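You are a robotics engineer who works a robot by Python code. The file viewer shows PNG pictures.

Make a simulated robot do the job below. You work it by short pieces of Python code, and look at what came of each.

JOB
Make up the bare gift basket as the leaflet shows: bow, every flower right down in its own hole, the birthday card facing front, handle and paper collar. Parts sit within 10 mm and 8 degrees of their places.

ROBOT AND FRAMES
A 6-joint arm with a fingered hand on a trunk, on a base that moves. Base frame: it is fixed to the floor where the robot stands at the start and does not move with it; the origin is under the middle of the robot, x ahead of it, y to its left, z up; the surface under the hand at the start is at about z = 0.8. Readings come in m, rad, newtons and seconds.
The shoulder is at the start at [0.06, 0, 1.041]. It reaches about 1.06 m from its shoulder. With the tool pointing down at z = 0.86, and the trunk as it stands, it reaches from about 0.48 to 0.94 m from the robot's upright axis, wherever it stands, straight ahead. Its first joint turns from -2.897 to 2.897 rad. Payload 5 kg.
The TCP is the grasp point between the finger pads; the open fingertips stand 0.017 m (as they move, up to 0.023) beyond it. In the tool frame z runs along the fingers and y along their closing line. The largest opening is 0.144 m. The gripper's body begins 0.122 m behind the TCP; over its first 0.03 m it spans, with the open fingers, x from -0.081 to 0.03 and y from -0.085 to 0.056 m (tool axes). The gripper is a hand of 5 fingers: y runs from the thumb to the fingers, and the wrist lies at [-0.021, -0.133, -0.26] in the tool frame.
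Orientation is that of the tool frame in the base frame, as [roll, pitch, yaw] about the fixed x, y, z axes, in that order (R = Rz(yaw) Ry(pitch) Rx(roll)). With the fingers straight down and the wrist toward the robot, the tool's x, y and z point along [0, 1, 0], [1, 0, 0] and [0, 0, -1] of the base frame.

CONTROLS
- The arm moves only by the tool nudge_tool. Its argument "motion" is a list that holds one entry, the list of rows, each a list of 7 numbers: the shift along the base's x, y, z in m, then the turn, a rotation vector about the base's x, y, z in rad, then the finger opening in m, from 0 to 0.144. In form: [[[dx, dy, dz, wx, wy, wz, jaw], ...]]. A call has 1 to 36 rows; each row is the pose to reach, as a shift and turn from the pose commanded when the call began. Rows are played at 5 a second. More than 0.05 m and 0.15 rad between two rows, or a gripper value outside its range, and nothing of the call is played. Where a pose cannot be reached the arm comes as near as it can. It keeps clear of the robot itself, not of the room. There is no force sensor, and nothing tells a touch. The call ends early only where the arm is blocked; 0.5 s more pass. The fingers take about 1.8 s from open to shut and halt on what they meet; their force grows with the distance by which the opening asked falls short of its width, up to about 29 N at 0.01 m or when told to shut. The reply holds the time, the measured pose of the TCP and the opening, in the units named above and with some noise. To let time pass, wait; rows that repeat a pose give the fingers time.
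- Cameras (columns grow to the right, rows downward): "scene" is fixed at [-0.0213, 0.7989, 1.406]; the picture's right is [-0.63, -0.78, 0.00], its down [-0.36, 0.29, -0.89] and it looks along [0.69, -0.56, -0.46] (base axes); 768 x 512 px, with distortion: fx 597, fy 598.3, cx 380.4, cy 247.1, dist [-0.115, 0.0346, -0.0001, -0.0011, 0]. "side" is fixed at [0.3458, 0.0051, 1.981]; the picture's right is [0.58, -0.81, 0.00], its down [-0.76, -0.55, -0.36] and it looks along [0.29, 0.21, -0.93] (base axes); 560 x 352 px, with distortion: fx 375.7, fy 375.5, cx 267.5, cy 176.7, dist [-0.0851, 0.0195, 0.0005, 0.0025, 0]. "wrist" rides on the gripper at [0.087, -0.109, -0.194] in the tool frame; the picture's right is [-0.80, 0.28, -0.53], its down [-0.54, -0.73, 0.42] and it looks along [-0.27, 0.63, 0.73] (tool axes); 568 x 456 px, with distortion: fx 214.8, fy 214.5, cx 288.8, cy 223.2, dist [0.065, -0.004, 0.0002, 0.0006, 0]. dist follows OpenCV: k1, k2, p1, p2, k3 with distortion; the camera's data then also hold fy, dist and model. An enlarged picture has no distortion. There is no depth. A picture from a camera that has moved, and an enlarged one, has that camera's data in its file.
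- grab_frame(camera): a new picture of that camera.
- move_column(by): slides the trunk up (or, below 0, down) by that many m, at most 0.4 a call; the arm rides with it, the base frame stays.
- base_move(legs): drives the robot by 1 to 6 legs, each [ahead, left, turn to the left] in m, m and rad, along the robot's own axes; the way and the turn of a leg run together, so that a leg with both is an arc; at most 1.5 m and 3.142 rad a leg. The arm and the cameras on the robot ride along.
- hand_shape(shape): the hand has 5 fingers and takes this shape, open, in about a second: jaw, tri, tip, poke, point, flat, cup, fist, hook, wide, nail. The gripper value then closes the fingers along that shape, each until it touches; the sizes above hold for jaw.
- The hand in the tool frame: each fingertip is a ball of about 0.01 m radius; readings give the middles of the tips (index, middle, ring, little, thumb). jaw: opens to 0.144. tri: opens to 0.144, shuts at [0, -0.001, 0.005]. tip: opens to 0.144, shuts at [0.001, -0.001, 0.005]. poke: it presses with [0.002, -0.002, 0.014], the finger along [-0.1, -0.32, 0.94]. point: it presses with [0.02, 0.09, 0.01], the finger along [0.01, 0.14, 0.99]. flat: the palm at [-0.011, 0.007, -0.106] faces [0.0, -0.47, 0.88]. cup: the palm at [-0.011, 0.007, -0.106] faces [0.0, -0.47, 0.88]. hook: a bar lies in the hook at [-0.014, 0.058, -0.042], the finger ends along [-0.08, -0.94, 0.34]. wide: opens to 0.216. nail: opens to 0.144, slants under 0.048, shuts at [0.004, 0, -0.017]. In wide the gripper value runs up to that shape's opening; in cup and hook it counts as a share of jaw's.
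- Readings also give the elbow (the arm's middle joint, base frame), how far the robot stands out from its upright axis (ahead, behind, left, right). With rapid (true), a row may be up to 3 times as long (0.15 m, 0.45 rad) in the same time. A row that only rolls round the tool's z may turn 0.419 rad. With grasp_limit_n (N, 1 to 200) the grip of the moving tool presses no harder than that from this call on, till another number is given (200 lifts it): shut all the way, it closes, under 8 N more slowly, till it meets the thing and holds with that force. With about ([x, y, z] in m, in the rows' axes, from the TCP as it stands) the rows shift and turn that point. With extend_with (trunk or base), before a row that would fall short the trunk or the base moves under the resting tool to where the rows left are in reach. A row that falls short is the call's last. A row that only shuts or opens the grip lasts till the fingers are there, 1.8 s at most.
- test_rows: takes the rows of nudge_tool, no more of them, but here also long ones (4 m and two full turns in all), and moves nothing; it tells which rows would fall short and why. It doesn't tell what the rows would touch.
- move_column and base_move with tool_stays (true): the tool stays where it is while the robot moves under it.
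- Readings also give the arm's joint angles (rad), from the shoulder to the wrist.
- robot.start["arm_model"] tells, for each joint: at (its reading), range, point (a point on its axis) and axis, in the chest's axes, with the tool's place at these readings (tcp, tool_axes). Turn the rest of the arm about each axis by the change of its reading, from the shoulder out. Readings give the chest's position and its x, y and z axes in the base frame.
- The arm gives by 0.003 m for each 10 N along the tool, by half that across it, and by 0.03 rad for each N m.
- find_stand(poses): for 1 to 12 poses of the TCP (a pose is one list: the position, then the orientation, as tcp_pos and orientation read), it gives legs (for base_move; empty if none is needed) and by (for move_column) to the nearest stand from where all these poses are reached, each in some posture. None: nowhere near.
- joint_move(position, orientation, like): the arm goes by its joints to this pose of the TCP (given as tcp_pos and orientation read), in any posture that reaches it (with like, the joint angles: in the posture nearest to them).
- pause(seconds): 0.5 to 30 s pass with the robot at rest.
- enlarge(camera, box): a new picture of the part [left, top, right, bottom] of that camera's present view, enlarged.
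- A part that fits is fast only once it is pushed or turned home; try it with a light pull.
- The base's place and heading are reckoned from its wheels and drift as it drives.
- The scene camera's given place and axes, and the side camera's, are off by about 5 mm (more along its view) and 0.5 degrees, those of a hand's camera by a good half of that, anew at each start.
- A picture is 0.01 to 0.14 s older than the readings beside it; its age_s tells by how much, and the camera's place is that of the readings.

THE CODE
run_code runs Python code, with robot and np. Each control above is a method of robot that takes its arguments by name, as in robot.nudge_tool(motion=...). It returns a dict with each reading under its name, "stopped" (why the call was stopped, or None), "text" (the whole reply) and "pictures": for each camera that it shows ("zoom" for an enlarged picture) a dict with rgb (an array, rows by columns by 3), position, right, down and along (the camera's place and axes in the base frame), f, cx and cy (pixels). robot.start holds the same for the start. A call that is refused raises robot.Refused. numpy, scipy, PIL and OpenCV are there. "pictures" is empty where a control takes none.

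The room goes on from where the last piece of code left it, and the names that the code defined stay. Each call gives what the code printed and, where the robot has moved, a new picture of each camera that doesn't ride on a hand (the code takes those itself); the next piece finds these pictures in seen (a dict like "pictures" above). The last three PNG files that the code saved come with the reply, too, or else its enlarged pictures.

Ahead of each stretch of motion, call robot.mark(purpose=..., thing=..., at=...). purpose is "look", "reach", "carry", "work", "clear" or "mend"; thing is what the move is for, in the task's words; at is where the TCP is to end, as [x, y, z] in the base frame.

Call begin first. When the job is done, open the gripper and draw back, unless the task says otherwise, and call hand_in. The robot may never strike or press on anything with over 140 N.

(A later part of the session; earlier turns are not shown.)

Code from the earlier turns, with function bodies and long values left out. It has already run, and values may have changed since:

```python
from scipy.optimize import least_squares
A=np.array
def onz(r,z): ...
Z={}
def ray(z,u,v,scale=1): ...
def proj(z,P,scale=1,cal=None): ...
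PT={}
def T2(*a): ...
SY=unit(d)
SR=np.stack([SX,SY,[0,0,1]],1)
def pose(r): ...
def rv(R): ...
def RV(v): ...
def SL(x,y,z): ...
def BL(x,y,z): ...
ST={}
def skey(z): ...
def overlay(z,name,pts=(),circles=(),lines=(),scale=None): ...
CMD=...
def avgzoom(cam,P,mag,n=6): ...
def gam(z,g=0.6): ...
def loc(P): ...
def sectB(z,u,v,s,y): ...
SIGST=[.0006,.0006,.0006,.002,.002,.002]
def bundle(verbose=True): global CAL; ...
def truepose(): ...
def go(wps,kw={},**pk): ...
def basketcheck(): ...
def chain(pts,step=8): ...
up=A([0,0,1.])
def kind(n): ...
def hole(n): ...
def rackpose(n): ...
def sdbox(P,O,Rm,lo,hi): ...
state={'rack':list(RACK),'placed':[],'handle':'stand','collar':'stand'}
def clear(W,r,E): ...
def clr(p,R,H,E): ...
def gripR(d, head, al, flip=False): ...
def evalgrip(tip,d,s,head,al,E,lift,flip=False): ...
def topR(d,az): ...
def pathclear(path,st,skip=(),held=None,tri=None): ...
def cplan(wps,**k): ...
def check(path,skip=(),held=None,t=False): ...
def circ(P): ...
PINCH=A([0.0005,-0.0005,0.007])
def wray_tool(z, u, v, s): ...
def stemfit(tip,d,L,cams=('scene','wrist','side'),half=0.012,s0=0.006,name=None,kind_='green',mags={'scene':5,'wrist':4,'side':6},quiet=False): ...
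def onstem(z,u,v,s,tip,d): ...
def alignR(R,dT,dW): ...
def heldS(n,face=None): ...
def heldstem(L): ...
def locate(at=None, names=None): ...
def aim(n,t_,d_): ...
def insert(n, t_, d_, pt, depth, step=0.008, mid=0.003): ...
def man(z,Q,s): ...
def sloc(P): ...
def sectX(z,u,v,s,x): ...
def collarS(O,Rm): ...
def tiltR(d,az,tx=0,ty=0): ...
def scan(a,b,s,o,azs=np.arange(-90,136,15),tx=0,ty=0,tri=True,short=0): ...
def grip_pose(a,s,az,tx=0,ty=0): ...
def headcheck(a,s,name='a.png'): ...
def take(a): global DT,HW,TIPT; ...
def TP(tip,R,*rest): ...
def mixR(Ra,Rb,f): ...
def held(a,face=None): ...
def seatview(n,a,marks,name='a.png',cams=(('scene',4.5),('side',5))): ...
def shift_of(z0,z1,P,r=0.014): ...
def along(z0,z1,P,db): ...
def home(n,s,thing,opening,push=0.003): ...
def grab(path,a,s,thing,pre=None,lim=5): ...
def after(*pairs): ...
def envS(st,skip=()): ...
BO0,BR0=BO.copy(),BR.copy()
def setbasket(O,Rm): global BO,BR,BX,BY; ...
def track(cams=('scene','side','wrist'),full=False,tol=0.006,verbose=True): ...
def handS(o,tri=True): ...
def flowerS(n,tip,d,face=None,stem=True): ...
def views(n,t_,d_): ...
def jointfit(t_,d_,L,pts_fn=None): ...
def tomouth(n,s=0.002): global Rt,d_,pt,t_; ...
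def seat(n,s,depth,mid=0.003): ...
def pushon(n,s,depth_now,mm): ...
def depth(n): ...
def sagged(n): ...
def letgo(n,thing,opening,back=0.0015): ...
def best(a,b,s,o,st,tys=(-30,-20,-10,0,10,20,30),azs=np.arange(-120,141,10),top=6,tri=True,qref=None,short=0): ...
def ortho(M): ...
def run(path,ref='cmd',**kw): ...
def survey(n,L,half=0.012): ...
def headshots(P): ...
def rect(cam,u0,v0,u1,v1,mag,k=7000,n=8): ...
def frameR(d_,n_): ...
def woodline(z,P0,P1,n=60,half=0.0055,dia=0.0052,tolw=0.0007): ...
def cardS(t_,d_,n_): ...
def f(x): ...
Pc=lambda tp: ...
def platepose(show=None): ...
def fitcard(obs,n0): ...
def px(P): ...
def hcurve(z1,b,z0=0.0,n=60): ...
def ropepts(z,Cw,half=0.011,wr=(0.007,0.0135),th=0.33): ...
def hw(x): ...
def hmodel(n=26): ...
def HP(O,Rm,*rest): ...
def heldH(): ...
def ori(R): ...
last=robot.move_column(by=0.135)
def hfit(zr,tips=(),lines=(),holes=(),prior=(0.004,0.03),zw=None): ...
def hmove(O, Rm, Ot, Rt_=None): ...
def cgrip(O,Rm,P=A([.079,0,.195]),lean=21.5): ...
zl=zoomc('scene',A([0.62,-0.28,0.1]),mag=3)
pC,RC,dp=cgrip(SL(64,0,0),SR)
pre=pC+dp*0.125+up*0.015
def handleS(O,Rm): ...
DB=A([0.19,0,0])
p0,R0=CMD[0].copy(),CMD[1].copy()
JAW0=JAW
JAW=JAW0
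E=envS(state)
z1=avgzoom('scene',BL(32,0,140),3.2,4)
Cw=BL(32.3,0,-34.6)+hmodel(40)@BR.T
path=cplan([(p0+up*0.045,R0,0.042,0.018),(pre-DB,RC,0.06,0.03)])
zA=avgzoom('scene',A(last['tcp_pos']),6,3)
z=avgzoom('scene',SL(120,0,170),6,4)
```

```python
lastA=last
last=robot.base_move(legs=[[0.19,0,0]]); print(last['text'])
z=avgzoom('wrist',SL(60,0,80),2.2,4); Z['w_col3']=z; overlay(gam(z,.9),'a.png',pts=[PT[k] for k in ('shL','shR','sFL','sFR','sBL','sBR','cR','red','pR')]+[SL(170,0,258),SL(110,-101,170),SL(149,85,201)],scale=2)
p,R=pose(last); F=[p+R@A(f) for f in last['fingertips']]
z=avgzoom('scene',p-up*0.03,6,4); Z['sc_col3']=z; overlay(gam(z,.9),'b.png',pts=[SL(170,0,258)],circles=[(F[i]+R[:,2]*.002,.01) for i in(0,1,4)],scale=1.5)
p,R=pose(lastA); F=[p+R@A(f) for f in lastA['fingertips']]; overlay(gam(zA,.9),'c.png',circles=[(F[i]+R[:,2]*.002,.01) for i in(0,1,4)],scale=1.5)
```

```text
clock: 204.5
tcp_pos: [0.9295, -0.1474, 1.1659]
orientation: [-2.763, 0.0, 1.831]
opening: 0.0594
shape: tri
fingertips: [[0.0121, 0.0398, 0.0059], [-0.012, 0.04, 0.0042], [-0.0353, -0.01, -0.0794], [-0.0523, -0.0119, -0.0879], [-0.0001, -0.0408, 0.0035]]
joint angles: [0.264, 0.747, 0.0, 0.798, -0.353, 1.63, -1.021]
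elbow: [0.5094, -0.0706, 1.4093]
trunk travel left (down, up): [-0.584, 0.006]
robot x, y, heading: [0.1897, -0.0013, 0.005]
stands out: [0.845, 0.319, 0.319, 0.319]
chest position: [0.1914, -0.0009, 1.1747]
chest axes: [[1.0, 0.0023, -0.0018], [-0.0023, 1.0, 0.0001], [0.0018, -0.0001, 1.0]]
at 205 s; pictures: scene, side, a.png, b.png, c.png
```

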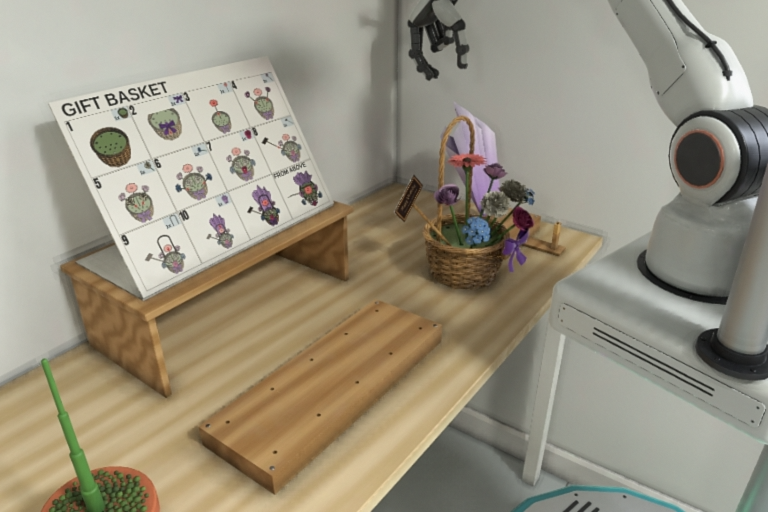

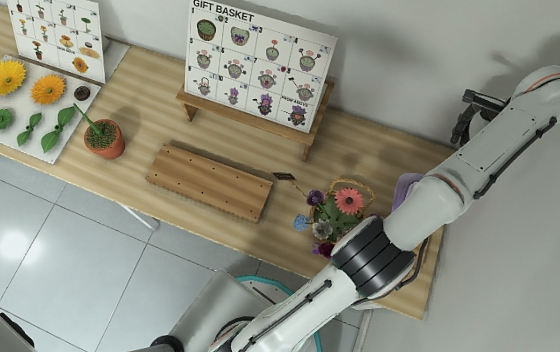

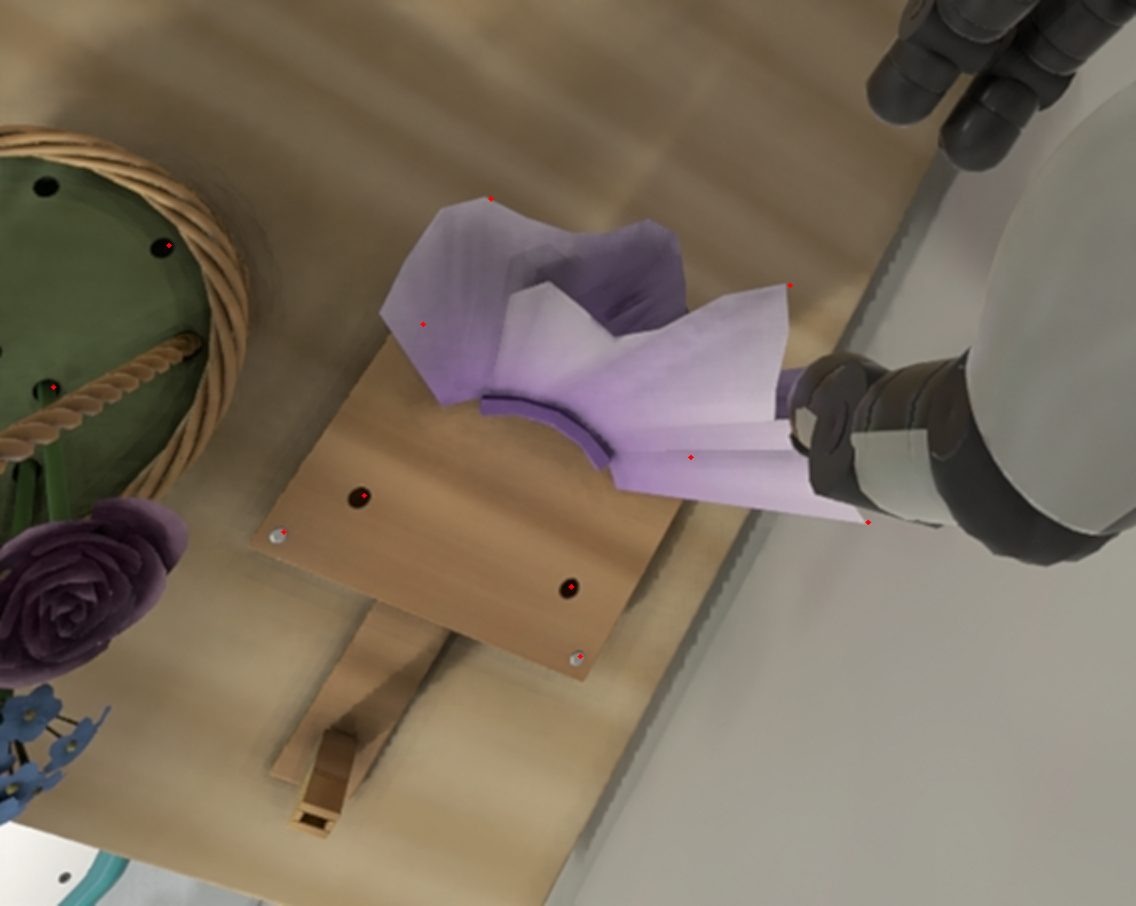

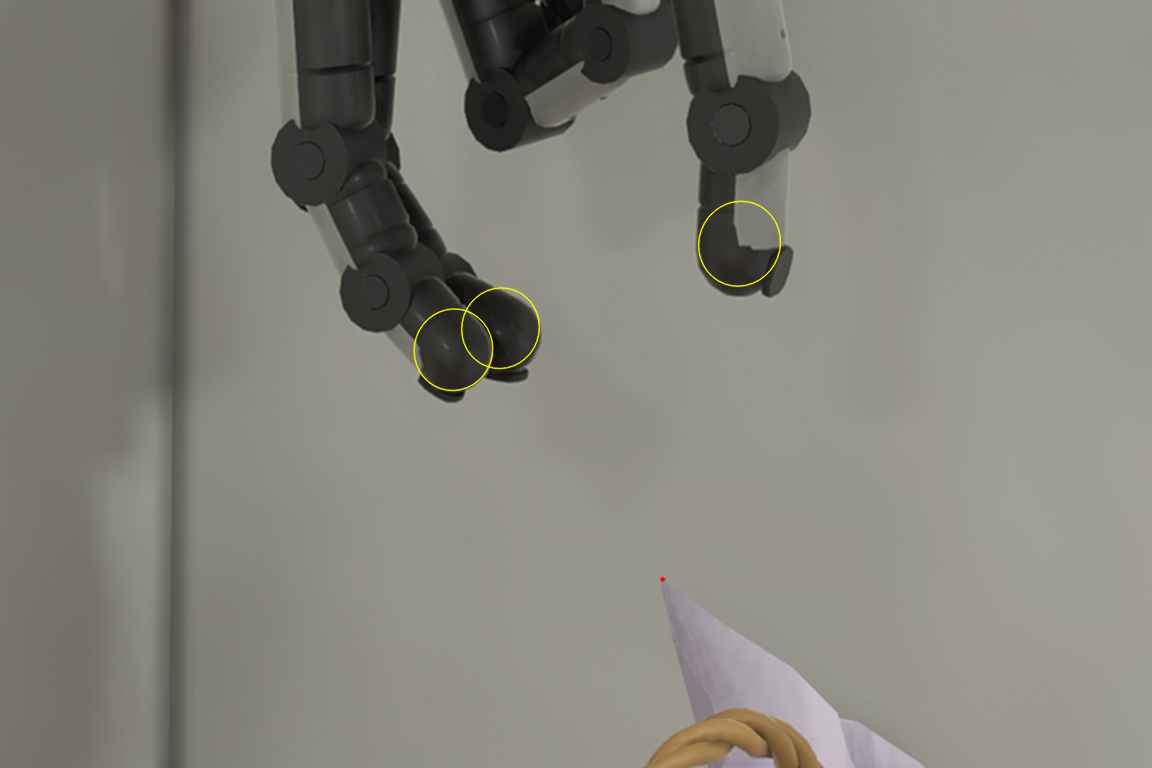

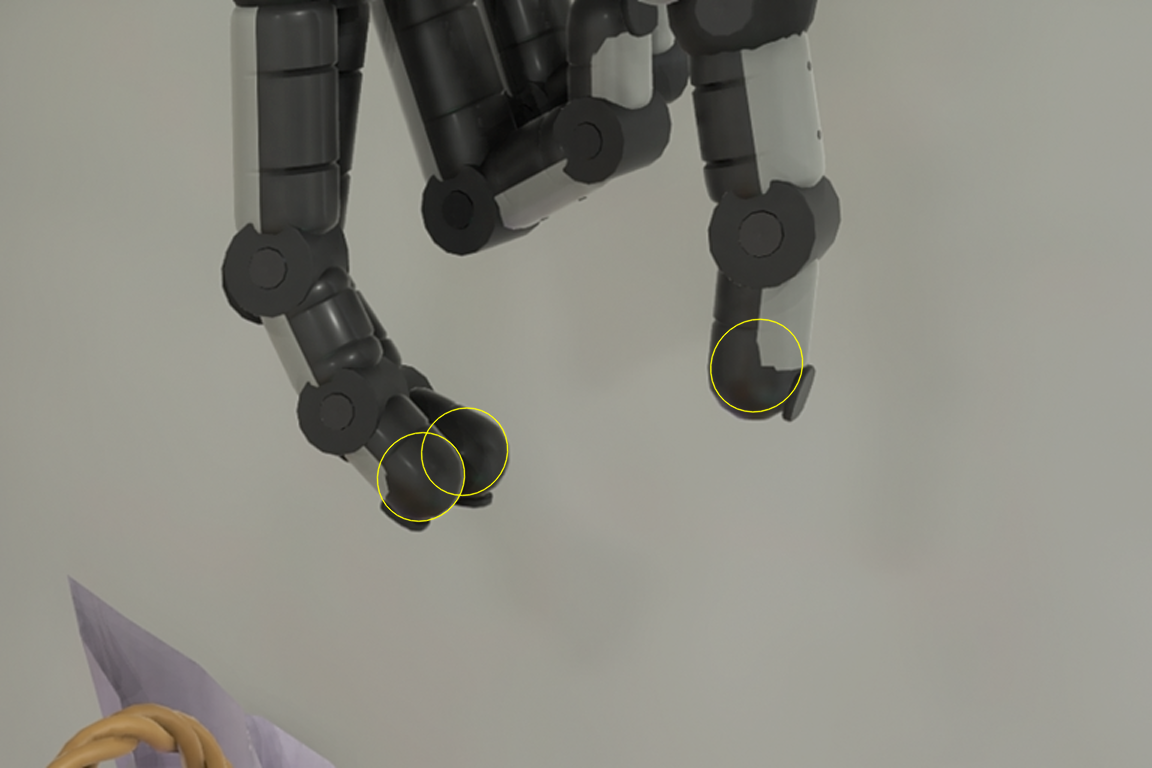

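```python
def station(z,obs,s=2,sig=None):
    key=skey(z); sig=A(SIGST if sig is None else sig)
    def f(x):
        ST[key]=x; return np.r_[np.ravel([(proj(z,P,s)-[u,v])/s/0.35 for P,u,v in obs]),x/sig]
    r=least_squares(f,np.zeros(6),x_scale=.001,loss='soft_l1'); f(r.x); print('station',(r.x*1000).round(1),r.fun[:-6].round(1))
w2,w3,si,sc=Z['w_col2'],Z['w_col3'],Z['si_col'],Z['sc_col']
station(w2,[(PT['shL'],382.5,507.5),(PT['shR'],545,599.5),(PT['sFL'],322.5,532),(PT['sBL'],422.5,372),(PT['cR'],251,271)])
SIG2=[.002,.002,.002,.003,.003,.003]
station(w3,[(PT['shL'],359.5,497),(PT['shR'],569,588),(PT['sFL'],278,535.5),(PT['sFR'],576,658),(PT['cR'],162,247.5),(PT['cL'],46,186.5),(SL(170,0,258),787,284)],sig=SIG2)
pt,Rt=truepose(); p,R=pose(last); print('true-rep',(pt-p)*1000,np.degrees(rv(Rt@R.T)))
K={'apex':[(si,759,168,2.2),(w3,787,284,2),(sc,467,13,1.6)],'tipR':[(si,882,467,2.2),(w3,867,523,2),(sc,862,321,1.6)],
'botR':[(si,568,631,2.2),(w3,616,488,2),(w2,584,515,2)],'botL':[(si,368,557,2.2),(w3,443,405,2),(w2,455,433,2)],
'notchL':[(si,628,259,2.2),(w3,619,336,2)],'notchR':[(si,775,312,2.2),(w3,776,419,2)],'shL':[(si,543,253,2.2),(w3,548,282,2),(w2,636,236,2)],
'soL':[(si,507,279,2.2),(w3,509,296,2),(w2,600,250,2),(sc,466,340,1.6)],'A':[(w3,489,197,2),(w2,592,164,2),(sc,344,347,1.6)],'B':[(w3,440,210,2),(w2,552,175,2)],
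'C':[(w3,380,313,2),(w2,497,266,2)],'backL':[(si,602,197,2.2),(w3,648,219,2),(sc,395,245,1.6)],'shR':[(si,808,343,2.2),(sc,683,235,1.6)],'soR':[(si,808,384,2.2),(sc,732,286,1.6)],'kneeL':[(w3,722,296,2),(si,712,192,2.2)],'kneeR':[(sc,612,110,1.6),(si,770,218,2.2)],'backR':[(si,855,286,2.2),(sc,676,170,1.6)]}
KP={}
for k,v in K.items(): KP[k],e=T2(*v); print(k,sloc(KP[k]),e)
```

```text
station [ 0.2 -0.2  0.1  1.1  1.3  1.8] [ 0.3  0.7 -1.5  0.3  0.8 -1.1  0.2  0.3 -0.1 -0.6]
station [-0.4  0.6 -0.2  1.   5.2  2.8] [-0.1  1.1 -1.8  0.4  0.9 -1.1  1.2 -0.   0.5 -0.2 -0.7 -0.4 -0.2  0.3]
true-rep [ 0.0735 -0.6735  0.3648] [-0.0991 -0.2841 -0.1634]
apex [170.   -0.1 257.9] 0.3
tipR [ 109.9 -101.6  169.8] 0.8
botR [ 52.3 -46.5  16. ] 0.9
botL [53.2 45.6 17.2] 2.5
notchL [132.9  28.7 224.2] 1.3
notchR [132.5 -29.7 223. ] 0.1
shL [135.3  53.6 200.3] 1.4
soL [124.6  63.3 198.9] 11.3
A [149.7  84.6 201.2] 0.4
B [139.   94.9 192.8] 0.1
C [100.7  92.  170.6] 0.8
backL [165.   38.5 210.5] 5.6
shR [136.8 -53.2 198.2] 0.3
soR [126.4 -61.3 185.3] 0.0
kneeL [158.1  12.7 250.1] 1.7
kneeR [150.5 -17.3 238.6] 21.3
backR [152.  -61.9 212.8] 14.6
at 205 s; pictures: none, as the robot has not moved
```

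```python
pa,Ra=pose(lastA)
CMD=[CMD[0]+(pt-pa),ortho(Rt@Ra.T@CMD[1])]; print(CMD[0],pt)
pC,RC,dp=cgrip(SL(64,0,0),SR,P=A([.0745,0,.1995]),lean=21.5); print(sloc(pC+RC@PINCH))
path=cplan([(pC+dp*0.085,RC,0.06,0.022),(pC,RC,0.06,0.016)],ease=2.5); check(path,skip=('collar',),t=True)
r=run(path)
p,R=pose(last); F=[p+R@A(f) for f in last['fingertips']]
z=avgzoom('scene',pC,6,4); Z['sc_g0']=z; overlay(gam(z,.9),'a.png',pts=list(KP.values())[:2]+[KP['A']],scale=1.5)
z=avgzoom('wrist',pC-dp*0.04,2.5,4); Z['w_g0']=z; overlay(gam(z,.9),'b.png',pts=[KP[k] for k in('apex','tipR','botR','botL','A','notchL')]+[PT['shL'],PT['shR']],scale=2)
```

```text
[ 0.9277 -0.1489  1.1663] [ 0.9296 -0.1481  1.1663]
[138.5   0.  199.5]
rows 10 clear [58, 58, 58, 58, 58, 58, 58, 58, 58, 58]
ik err 0.0000 max dq [0.01 0.03 0.   0.09 0.03 0.08 0.01] end [ 0.3   0.62  0.    1.31 -0.14  1.15 -0.95] min|q5| 1.15
every row is in reach
t 206.8 p [0.8807, -0.1583, 1.0382] o [-2.76, -0.002, 1.832] open 0.0594 tips [0.0121, 0.0398, 0.0059] [-0.0001, -0.0408, 0.0035] q [0.3, 0.627, 0.0, 1.307, -0.147, 1.159, -0.953] chest [0.191, -0.001, 1.1747]  
  err mm [ 0.8  3.4 -0.5] mrad [0. 7. 4.] | meas-cmd [ 0.8  3.4 -0.5] [0. 7. 4.] rows 10
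at 207 s; pictures: scene, side, a.png, b.png
```

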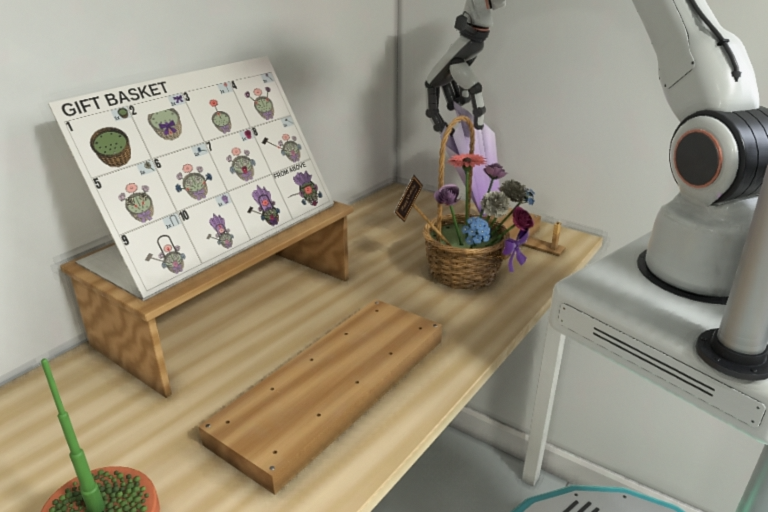

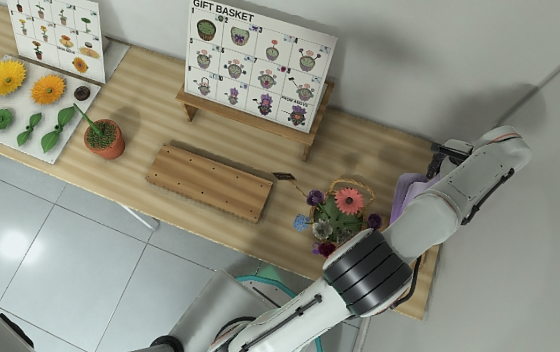

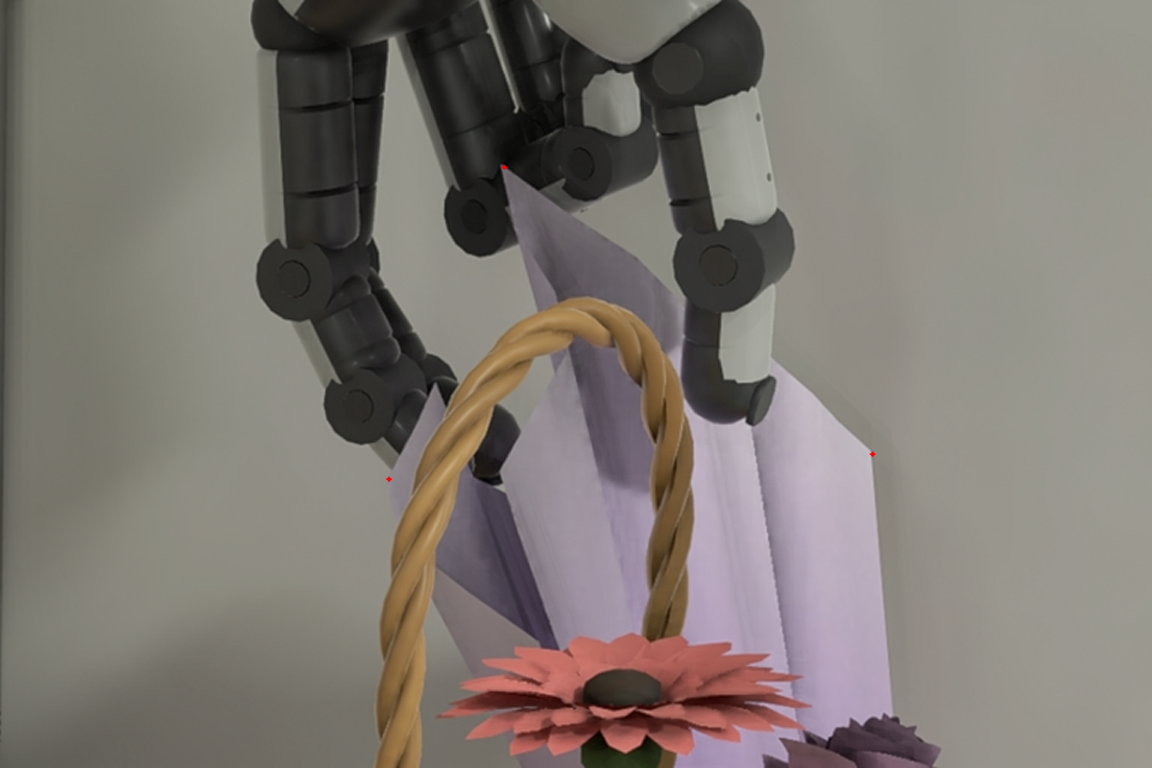

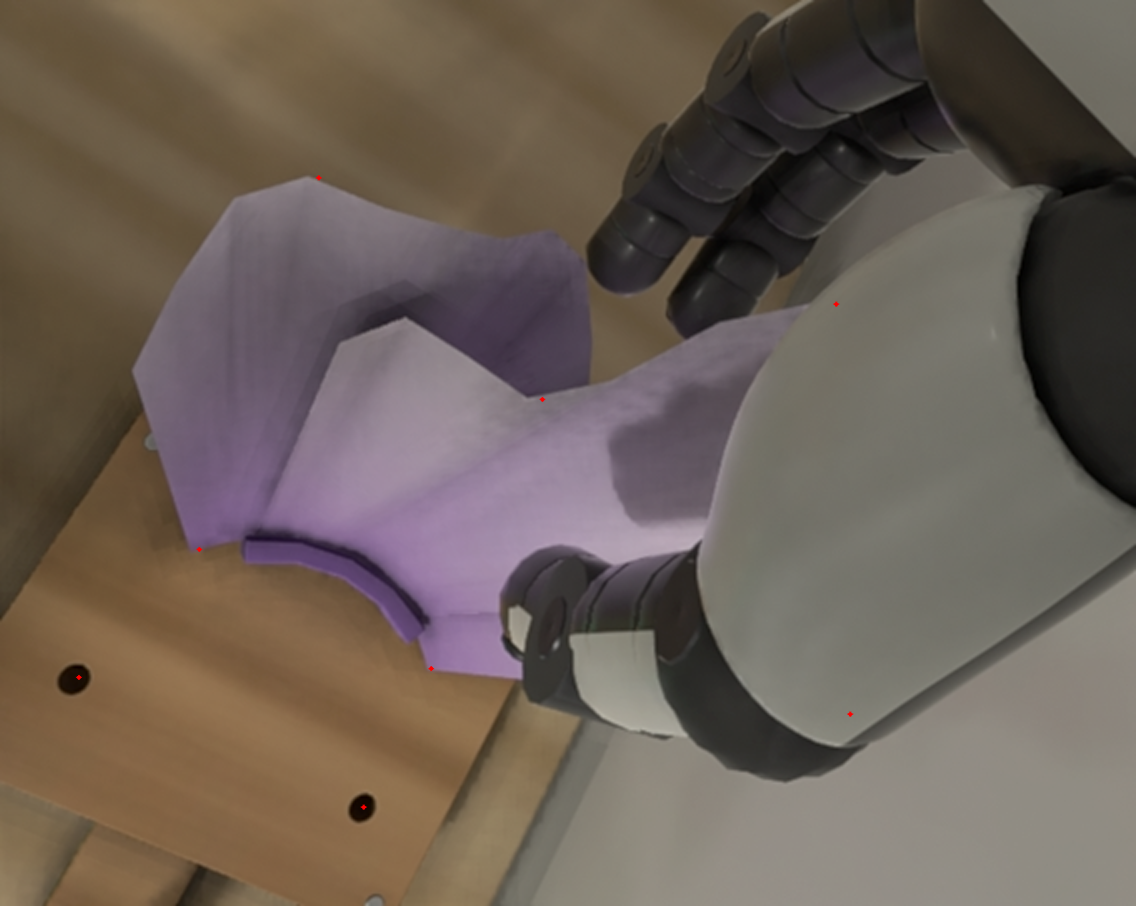

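```python
run([(CMD[0],CMD[1],0.0)]*3,grasp_limit_n=8); print(last['fingertips'])
z=avgzoom('scene',pC,6,4); Z['sc_g1']=z; overlay(gam(z,.9),'a.png',pts=list(KP.values())[:2]+[KP['A']],scale=1.5)
z=avgzoom('wrist',pC-dp*0.04,2.5,4); Z['w_g1']=z; overlay(gam(z,.9),'b.png',pts=[KP[k] for k in('apex','tipR','botR','botL','A','notchL')]+[PT['shL'],PT['shR']],scale=2)
```

```text
t 208.7 p [0.8808, -0.1583, 1.0386] o [-2.76, -0.002, 1.832] open 0.0285 tips [0.0118, 0.0258, 0.005] [-0.0001, -0.0316, 0.0032] q [0.3, 0.627, 0.0, 1.306, -0.147, 1.159, -0.953] chest [0.191, -0.001, 1.1747]  
  err mm [ 0.9  3.4 -0.1] mrad [0. 7. 4.] | meas-cmd [ 0.9  3.4 -0.1] [0. 7. 4.] rows 3
[[0.0118, 0.0258, 0.005], [-0.0128, 0.0122, 0.0068], [-0.0353, -0.01, -0.0794], [-0.0523, -0.0119, -0.0879], [-0.0001, -0.0316, 0.0032]]
at 209 s; pictures: scene, side, a.png, b.png
```

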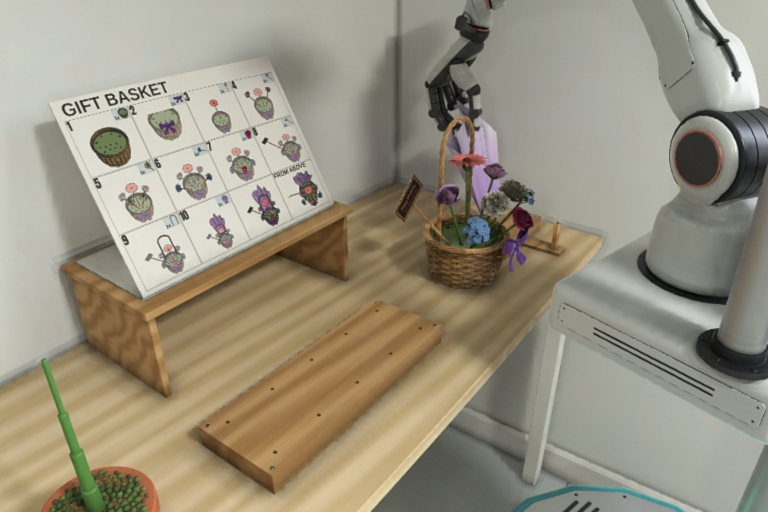

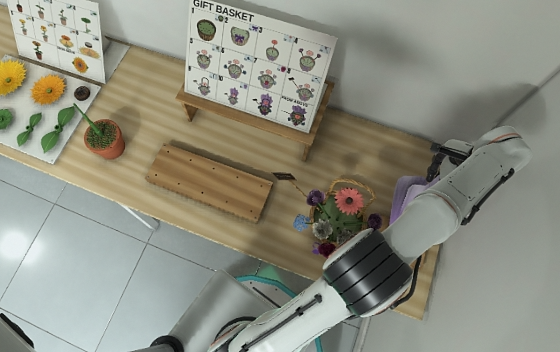

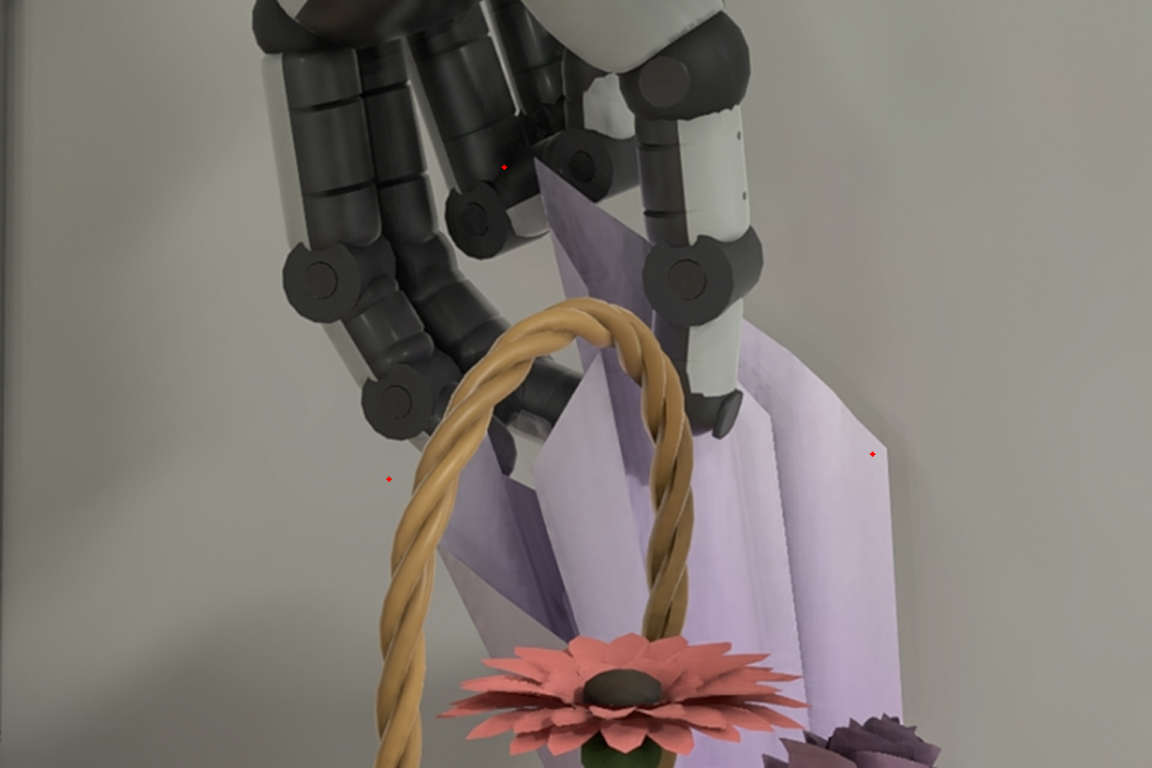

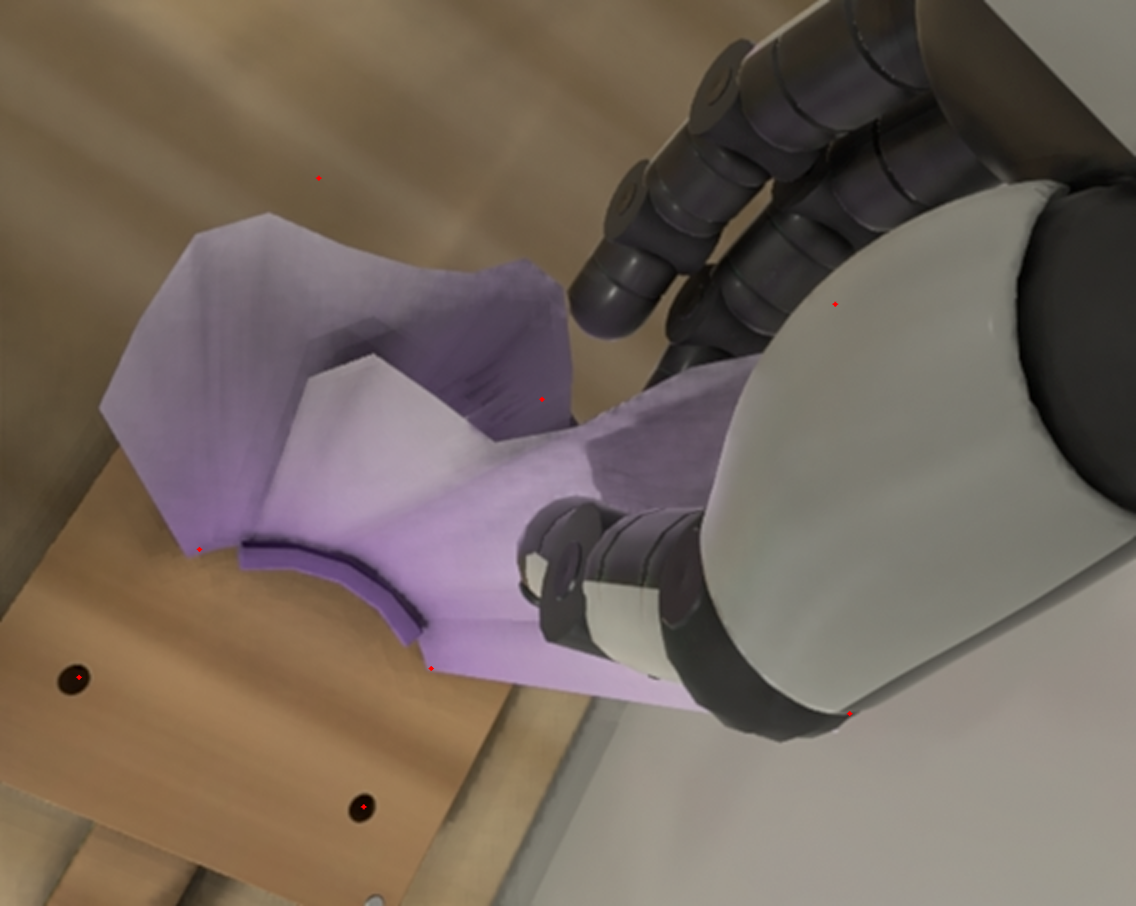

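```python
HW=last['opening']
robot.mark(purpose='carry',thing='paper collar',at=(CMD[0]+BL(60,0,-5)-SL(64,0,0)).tolist())
path=cplan([(CMD[0]+up*0.038,None,0,0.008),(CMD[0]+up*0.125+SY*0.008,None,0,0.022)],ease=2); check(path,skip=('collar',))
r=run(path); print(last['fingertips'])
c=SL(110,0,240)
z=avgzoom('scene',c,3.2,4); Z['sc_g2']=z; overlay(gam(z,.9),'a.png',scale=1.8)
z=avgzoom('wrist',SL(90,10,200),2.5,4); Z['w_g2']=z; overlay(gam(z,.9),'b.png',pts=[PT['shL'],PT['shR']],scale=2)
```

```text
rows 11 clear [58, 58, 58, 58, 58, 58, 59, 61, 63, 65, 66]
ik err 0.0000 max dq [0.   0.01 0.   0.04 0.02 0.06 0.01] end [ 0.29  0.55  0.    1.11 -0.28  1.48 -1.01] min|q5| 1.16
t 211.8 p [0.8785, -0.1518, 1.163] o [-2.76, -0.007, 1.831] open 0.0127 tips [0.0121, 0.0204, 0.0052] [0.0011, -0.0209, 0.0046] q [0.293, 0.562, 0.0, 1.1, -0.283, 1.492, -1.014] chest [0.191, -0.0009, 1.1747]  
  err mm [ 0.6  2.2 -0.7] mrad [5. 8. 3.] | meas-cmd [ 0.6  2.2 -0.7] [5. 8. 3.] rows 11
[[0.0121, 0.0204, 0.0052], [-0.0116, 0.005, 0.0051], [-0.0354, -0.0065, -0.0887], [-0.0512, -0.0097, -0.0962], [0.0011, -0.0209, 0.0046]]
at 212 s; pictures: scene, side, a.png, b.png
```

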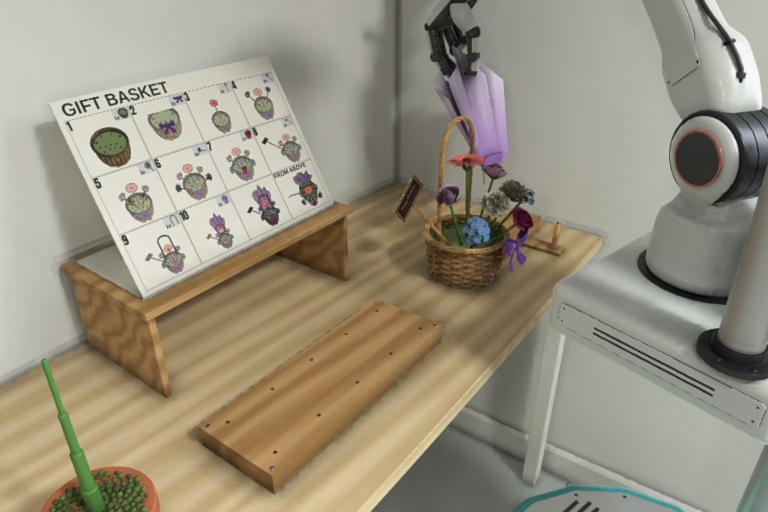

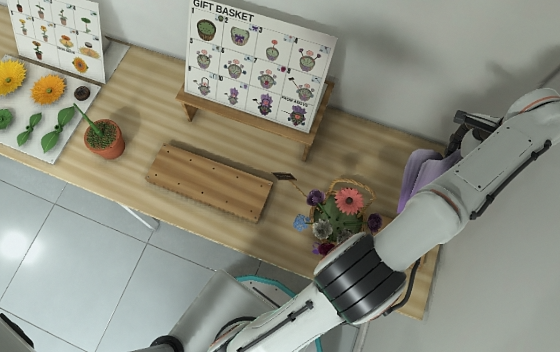

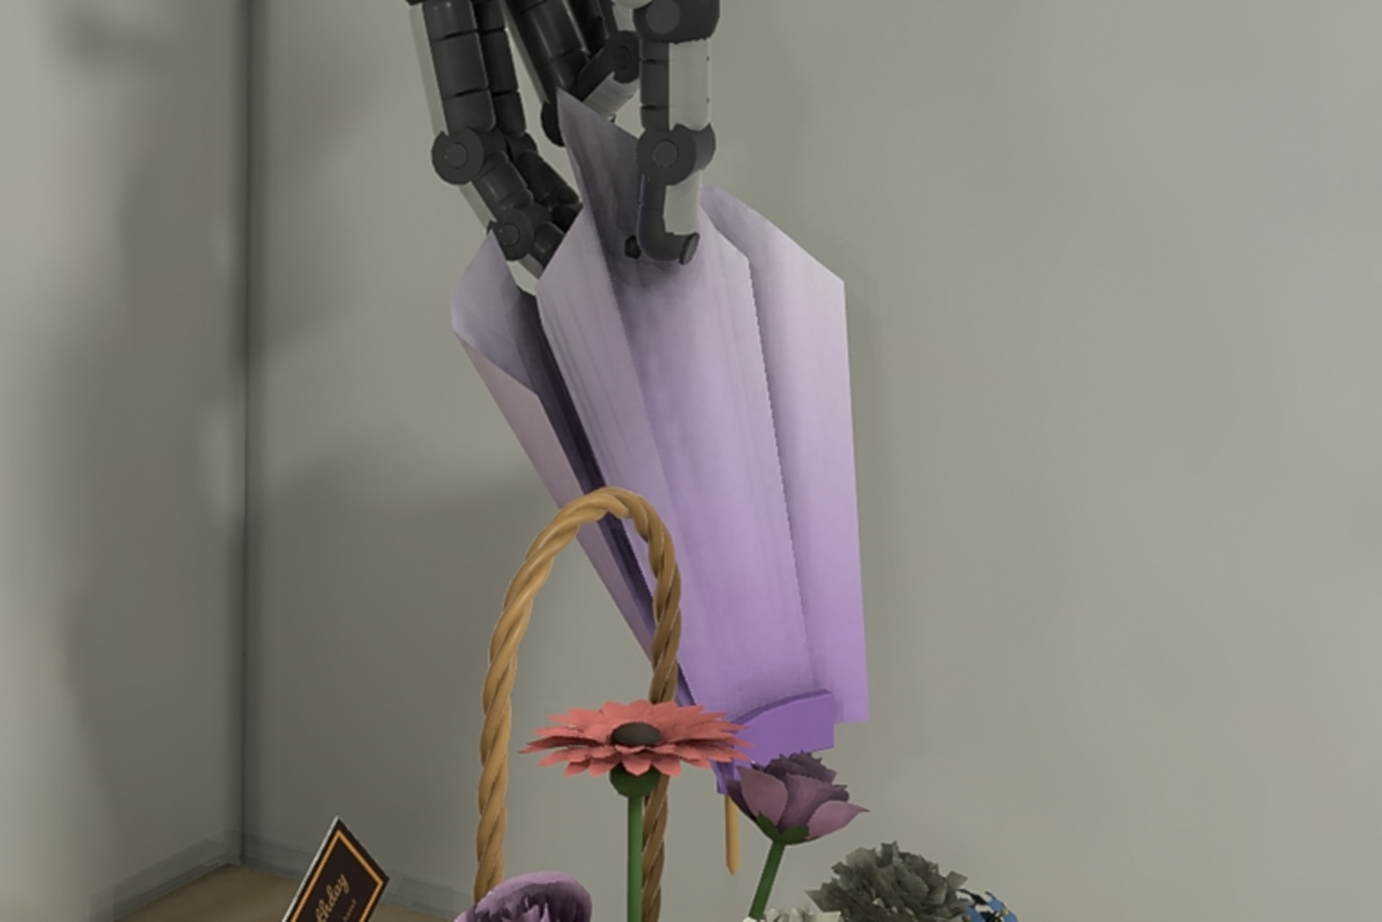

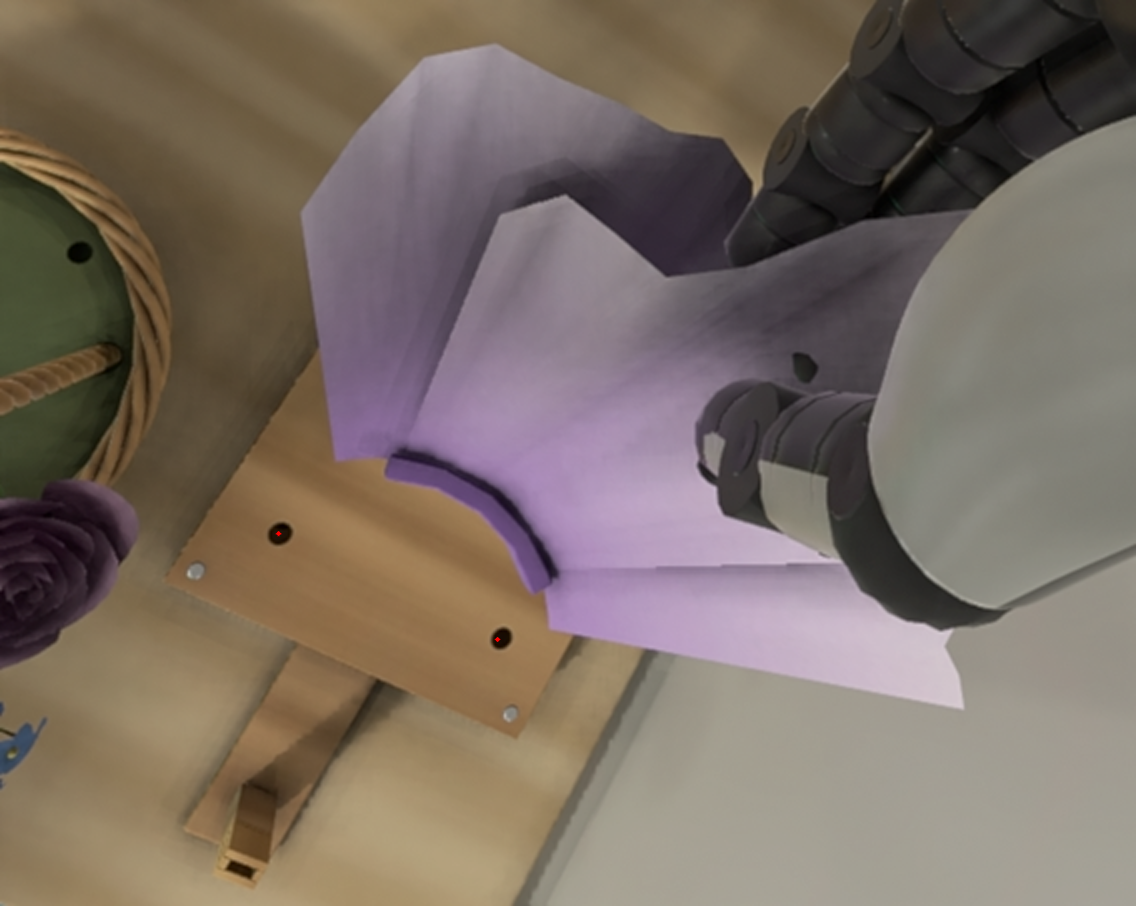

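```python
s2,wg=Z['sc_g2'],Z['w_g2']
station(wg,[(PT['shL'],280,533.5),(PT['shR'],501.5,638),(PT['sFL'],195.5,572),(PT['sFR'],510,714),(PT['cR'],79.5,252.5)],sig=SIG2)
w0=Z['w_g0']; station(w0,[(PT['shL'],73.5,679),(PT['shR'],362,807.5),(PT['sBL'],152,441),(KP['A'],311,176),(KP['botR'],429,669)],sig=SIG2)
zp=avgzoom('scene',SL(45,10,120),10,6); overlay(gam(zp,.8),'a.png',scale=1.6); Z['zp']=zp
OB={0:{'apex':K['apex'],'tipR':K['tipR'],'botR':K['botR']+[(w0,429,669,2)],'botL':[(w3,443,405,2),(w2,455,433,2),(w0,195,550,2)],'notchL':K['notchL']+[(w0,528,397,2)],'shL':K['shL']+[(w0,407,317,2)],
       'soL':[(si,507,279,2.2),(w3,509,296,2),(w2,600,250,2),(w0,339,343,2)],'A':K['A']+[(w0,311,176,2)],'B':K['B']+[(w0,235,198,2)],'C':K['C']+[(w0,133,371,2)],'soR':K['soR'],'backL':[(w3,648,219,2),(w0,555,231,2),(sc,395,245,1.6)]},
    1:{'apex':[(s2,557,89,1.8)],'tipR':[(s2,844,282,1.8),(wg,964,709,2)],'botR':[(s2,868,720,1.8),(wg,550,628,2)],'botL':[(wg,336,460,2)],'A':[(s2,451,297,1.8),(wg,495,43,2)],'B':[(s2,453,330,1.8),(wg,422,59,2)],
       'C':[(s2,537,394,1.8),(wg,301,215,2)],'notchL':[(wg,667,276,2)],'shL':[(wg,567,195,2)],'soL':[(wg,500,214,2)],'soR':[(s2,748,262,1.8)],'backL':[(s2,491,231,1.8),(wg,723,139,2)]}}
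names=list(OB[0]); O0=SL(64,0,0); L0=A([(KP[k]-O0)@SR for k in names])
def f(x):
    L=dict(zip(names,x[6:].reshape(-1,3))); r=[]
    for i,(O,Rm) in enumerate([(O0,SR),(O0+x[:3],RV(x[3:6])@SR)]):
        for k,v in OB[i].items():
            for z,u,v_,s in v: r.append((proj(z,O+Rm@L[k],s)-[u,v_])/s/0.6)
    r.append((L['botL']-L['botR']*[1,-1,1])/0.0003); r.append((L['soL']-L['soR']*[1,-1,1])/0.0005)
    return np.concatenate(r)
s=least_squares(f,np.r_[0,0,.125,0,0,0,L0.ravel()],loss='soft_l1',x_scale=.001); print('rms',np.sqrt(np.mean(s.fun**2)),np.abs(s.fun).max()); x=s.x
CLm=dict(zip(names,x[6:].reshape(-1,3))); Oc,Rc_=O0+x[:3],RV(x[3:6])@SR
for k in names: print(k,(CLm[k]*1000).round(1))
print('pose',sloc(Oc),np.degrees(x[3:6]@SR)); print(s.fun.round(0))
```

```text
station [-0.7  0.3  0.7 -1.3  0.7  4.5] [ 0.2  0.8 -2.2  1.1  0.7 -2.1  0.2 -0.2 -0.2 -0.2]
station [ 0.2  0.1  1.8 -2.1  2.9  4.9] [ 0.6  1.1 -1.   0.7  2.5 -2.2 -0.1 -0.  -0.8 -0.5]
rms 1.9396325943932549 13.024338717026279
apex [106.1   0.  258. ]
tipR [  45.9 -101.8  169.8]
botR [-11.5 -46.6  15.7]
botL [-11.3  46.4  15.7]
notchL [ 68.6  29.4 222.2]
shL [ 71.9  53.4 199.2]
soL [ 61.8  60.8 186.1]
A [ 85.7  84.8 201.2]
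B [ 75.3  94.6 191.6]
C [ 37.1  91.9 172.6]
soR [ 62.1 -60.9 185.5]
backL [100.8  38.2 211.9]
pose [ 57.9  13.2 125.2] [ -3.8986   1.8424 -10.1202]
[-0. -1. -0. -0. -0.  0.  1.  1. -0. -0.  0. -1. -1.  0.  0. -0.  1. -0. -0. -1.  0.  0. -4. -0. -3. -0. -4.  1. -1.  0.  2.  0. -1. -1.  2. -0. -0.
 -0.  1.  1. -1.  0.  2. -1. -1.  1.  1. -0. -0.  0. -0. -1. -0.  1. -1. -0.  2. -0.  0.  1. -2.  0.  1.  1.  1. -2. -1.  0. -1.  0.  0. -0. -2.  7.
  3.  1. -1. -0.  1. -0. -1.  2. -0. -0. -1. -0. -0.  1.  1.  0.  2. -2.  1.  0.  4.  0.  0. -1.  5.  1. -0. -2.  0. -0. -1. -0. -1.  0. -0. -1. 13.
  3. -0. -6.  1. -0.  0. -1. -0.  1.]
at 212 s; pictures: a.png
```

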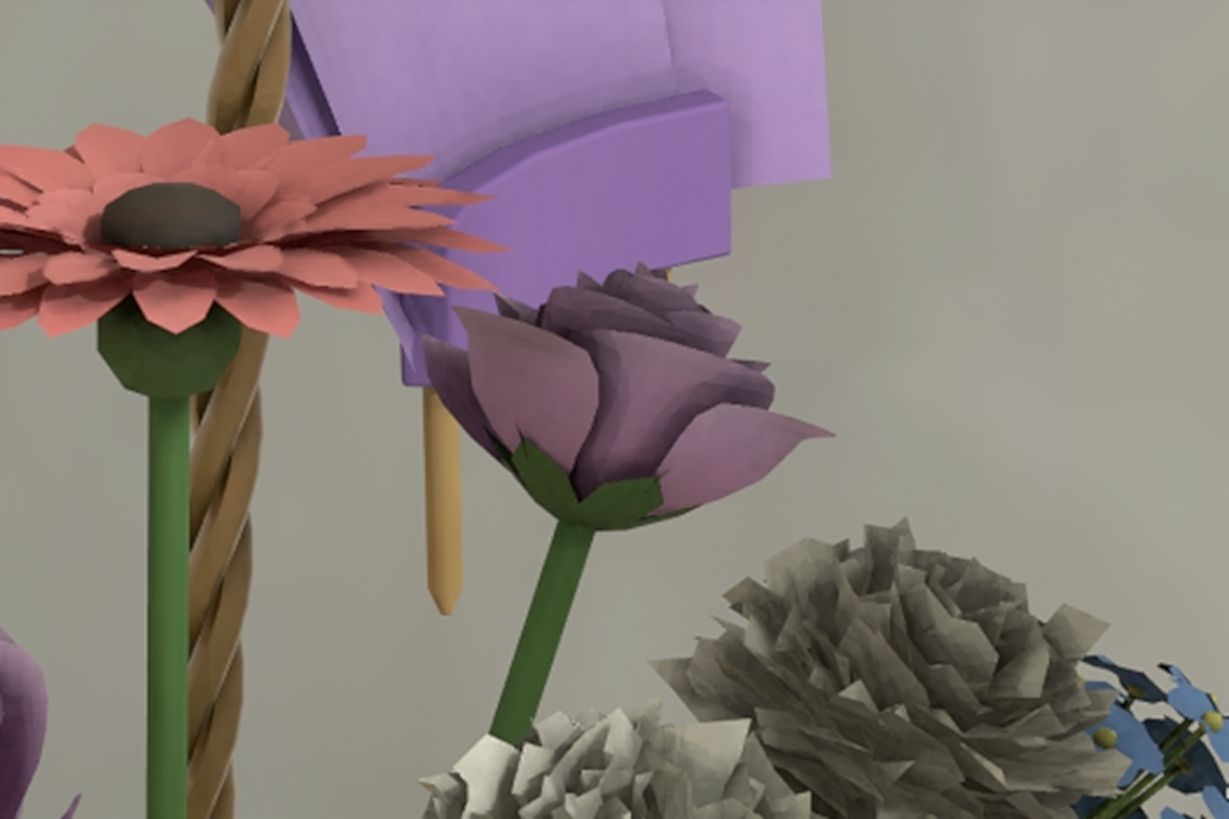

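```python
def onY(z,u,v,s,Y):
    o,d=ray(z,u,v,s); ol=(o-Oc)@Rc_; dl=d@Rc_; return ol+dl*(Y-ol[1])/dl[1]
pa_,pb_,pc_=[onY(zp,u,v,1.6,.0239) for u,v in[(441,392),(445,590),(446,614)]]; print(pa_*1000,pb_*1000,pc_*1000,'right',onY(zp,655,268,1.6,-.0239)*1000)
print('lean deg',np.degrees(np.arctan2((pa_-pb_)[0],(pa_-pb_)[2])))
# upright collar frame from the leaflet: apex 94 mm behind the pins
for ang in (2,2.7,3.4):
    Ru=RV([0,np.radians(ang),0]); print(ang,{k:((CLm[k]-(pa_*[1,0,1]))@Ru*1000).round(1).tolist() for k in('apex','tipR','botR','A')})
```

```text
[ 1.5671 23.9     2.7028] [  0.3991  23.9    -26.7551] [  0.1661  23.9    -30.344 ] right [  0.8815 -23.9      6.0378]
lean deg 2.2705958524642282
2 {'apex': [95.6, 0.0, 258.8], 'tipR': [38.5, -101.8, 168.6], 'botR': [-13.5, -46.6, 12.5], 'A': [77.2, 84.8, 201.3]}
2.7 {'apex': [92.4, 0.0, 259.9], 'tipR': [36.4, -101.8, 169.0], 'botR': [-13.6, -46.6, 12.3], 'A': [74.7, 84.8, 202.2]}
3.4 {'apex': [89.2, 0.0, 261.0], 'tipR': [34.3, -101.8, 169.5], 'botR': [-13.8, -46.6, 12.2], 'A': [72.2, 84.8, 203.1]}
at 212 s; pictures: none, as the robot has not moved
```

```python
Ru=RV([0,np.radians(2.4),0]); tip0=A([.0002,0,-.0303])
CK={k:(v-tip0)@Ru for k,v in CLm.items()}
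for k in('notch','sh'): CK[k+'R']=CK[k+'L']*[1,-1,1]
CK['backR']=(A([.088,-.062,.213])-tip0)@Ru; CK['pinL']=A([0,.0239,0]); CK['pinR']=A([0,-.0239,0]); CK['ptL']=A([0,.0239,.033]); CK['ptR']=A([0,-.0239,.033])
O,Rm=Oc+Rc_@tip0,Rc_@Ru
def collarM():
    bot=lambda y:A([.0065-9.0*y*y,y,.046]); S=[]
    for k,y in [('C',.046),('B',.04),('A',.035),('soL',.03),('shL',.024),('backL',.014),('notchL',.012),('apex',0),('notchR',-.012),('shR',-.024),('soR',-.03),('backR',-.026),('tipR',-.046)]:
        S+=[np.r_[bot(y)+(CK[k]-bot(y))*t,.002+.004*t] for t in np.linspace(0,1,25)]
    S+=[np.r_[-9.0*y*y+.003,y,zz,.004] for y in np.linspace(-.031,.031,9) for zz in(.037,.047,.056)]
    S+=[np.r_[0,y,zz,.0025] for y in(-.0239,.0239) for zz in np.linspace(.002,.033,6)]
    return A(S)
CM=collarM()
def sethold(O,Rm):
    global CO,CR
    CO,CR=(O-CMD[0])@CMD[1],CMD[1].T@Rm
def CP(O,Rm,*rest): R=Rm@CR.T; return (O-R@CO,R,0)+rest
def heldC(): return np.c_[CO+CM[:,:3]@CR.T,CM[:,3]]
sethold(O,Rm); print(loc(O),np.degrees(rv(Rm@BR.T)@BR))
Cc_=(PT['cL']+PT['cR'])/2; print(loc(Cc_))
wps=[CP(BL(80,-125,56),mixR(Rm,BR,0.7),0.022),CP(BL(80,-30,52),BR,0.022),CP(BL(63,0,42),BR,0.012)]
path=cplan(wps,w=0.06,blend=0.8); check(path,skip=('collar',),held=heldC(),t=True)
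E=envS(state,skip=('collar',))
for zz in (30,10,0,-15,-33):
    W_=Cc_+up*zz/1000+CM[:,:3]@BR.T; m=(W_-BO)@BR[:,2]>0.008; c=clear(W_[m],CM[m,3],E); print(zz,(c.min()*1000).round(1),loc(W_[m][c.argmin()]))
```

```text
[  56.2 -192.9   52.6] [-3.8119  4.1135 -8.234 ]
[60.3 -0.  -0. ]
rows 13 clear [54, 50, 46, 38, 31, 30, 28, 25, 22, 20, 16, 13, 13]
ik err 0.0000 max dq [0.03 0.03 0.   0.04 0.03 0.03 0.02] end [ 0.05  0.28  0.    1.53 -0.11  1.23 -0.87] min|q5| 1.23
every row is in reach
30 7.3 [60.2 23.9 32. ]
10 3.0 [ 60.3 -23.9  18.2]
0 2.8 [ 60.3 -23.9  20.6]
-15 2.3 [63.3 -0.  22. ]
-33 -2.8 [68.6 15.  21.3]
at 212 s; pictures: scene, side
```

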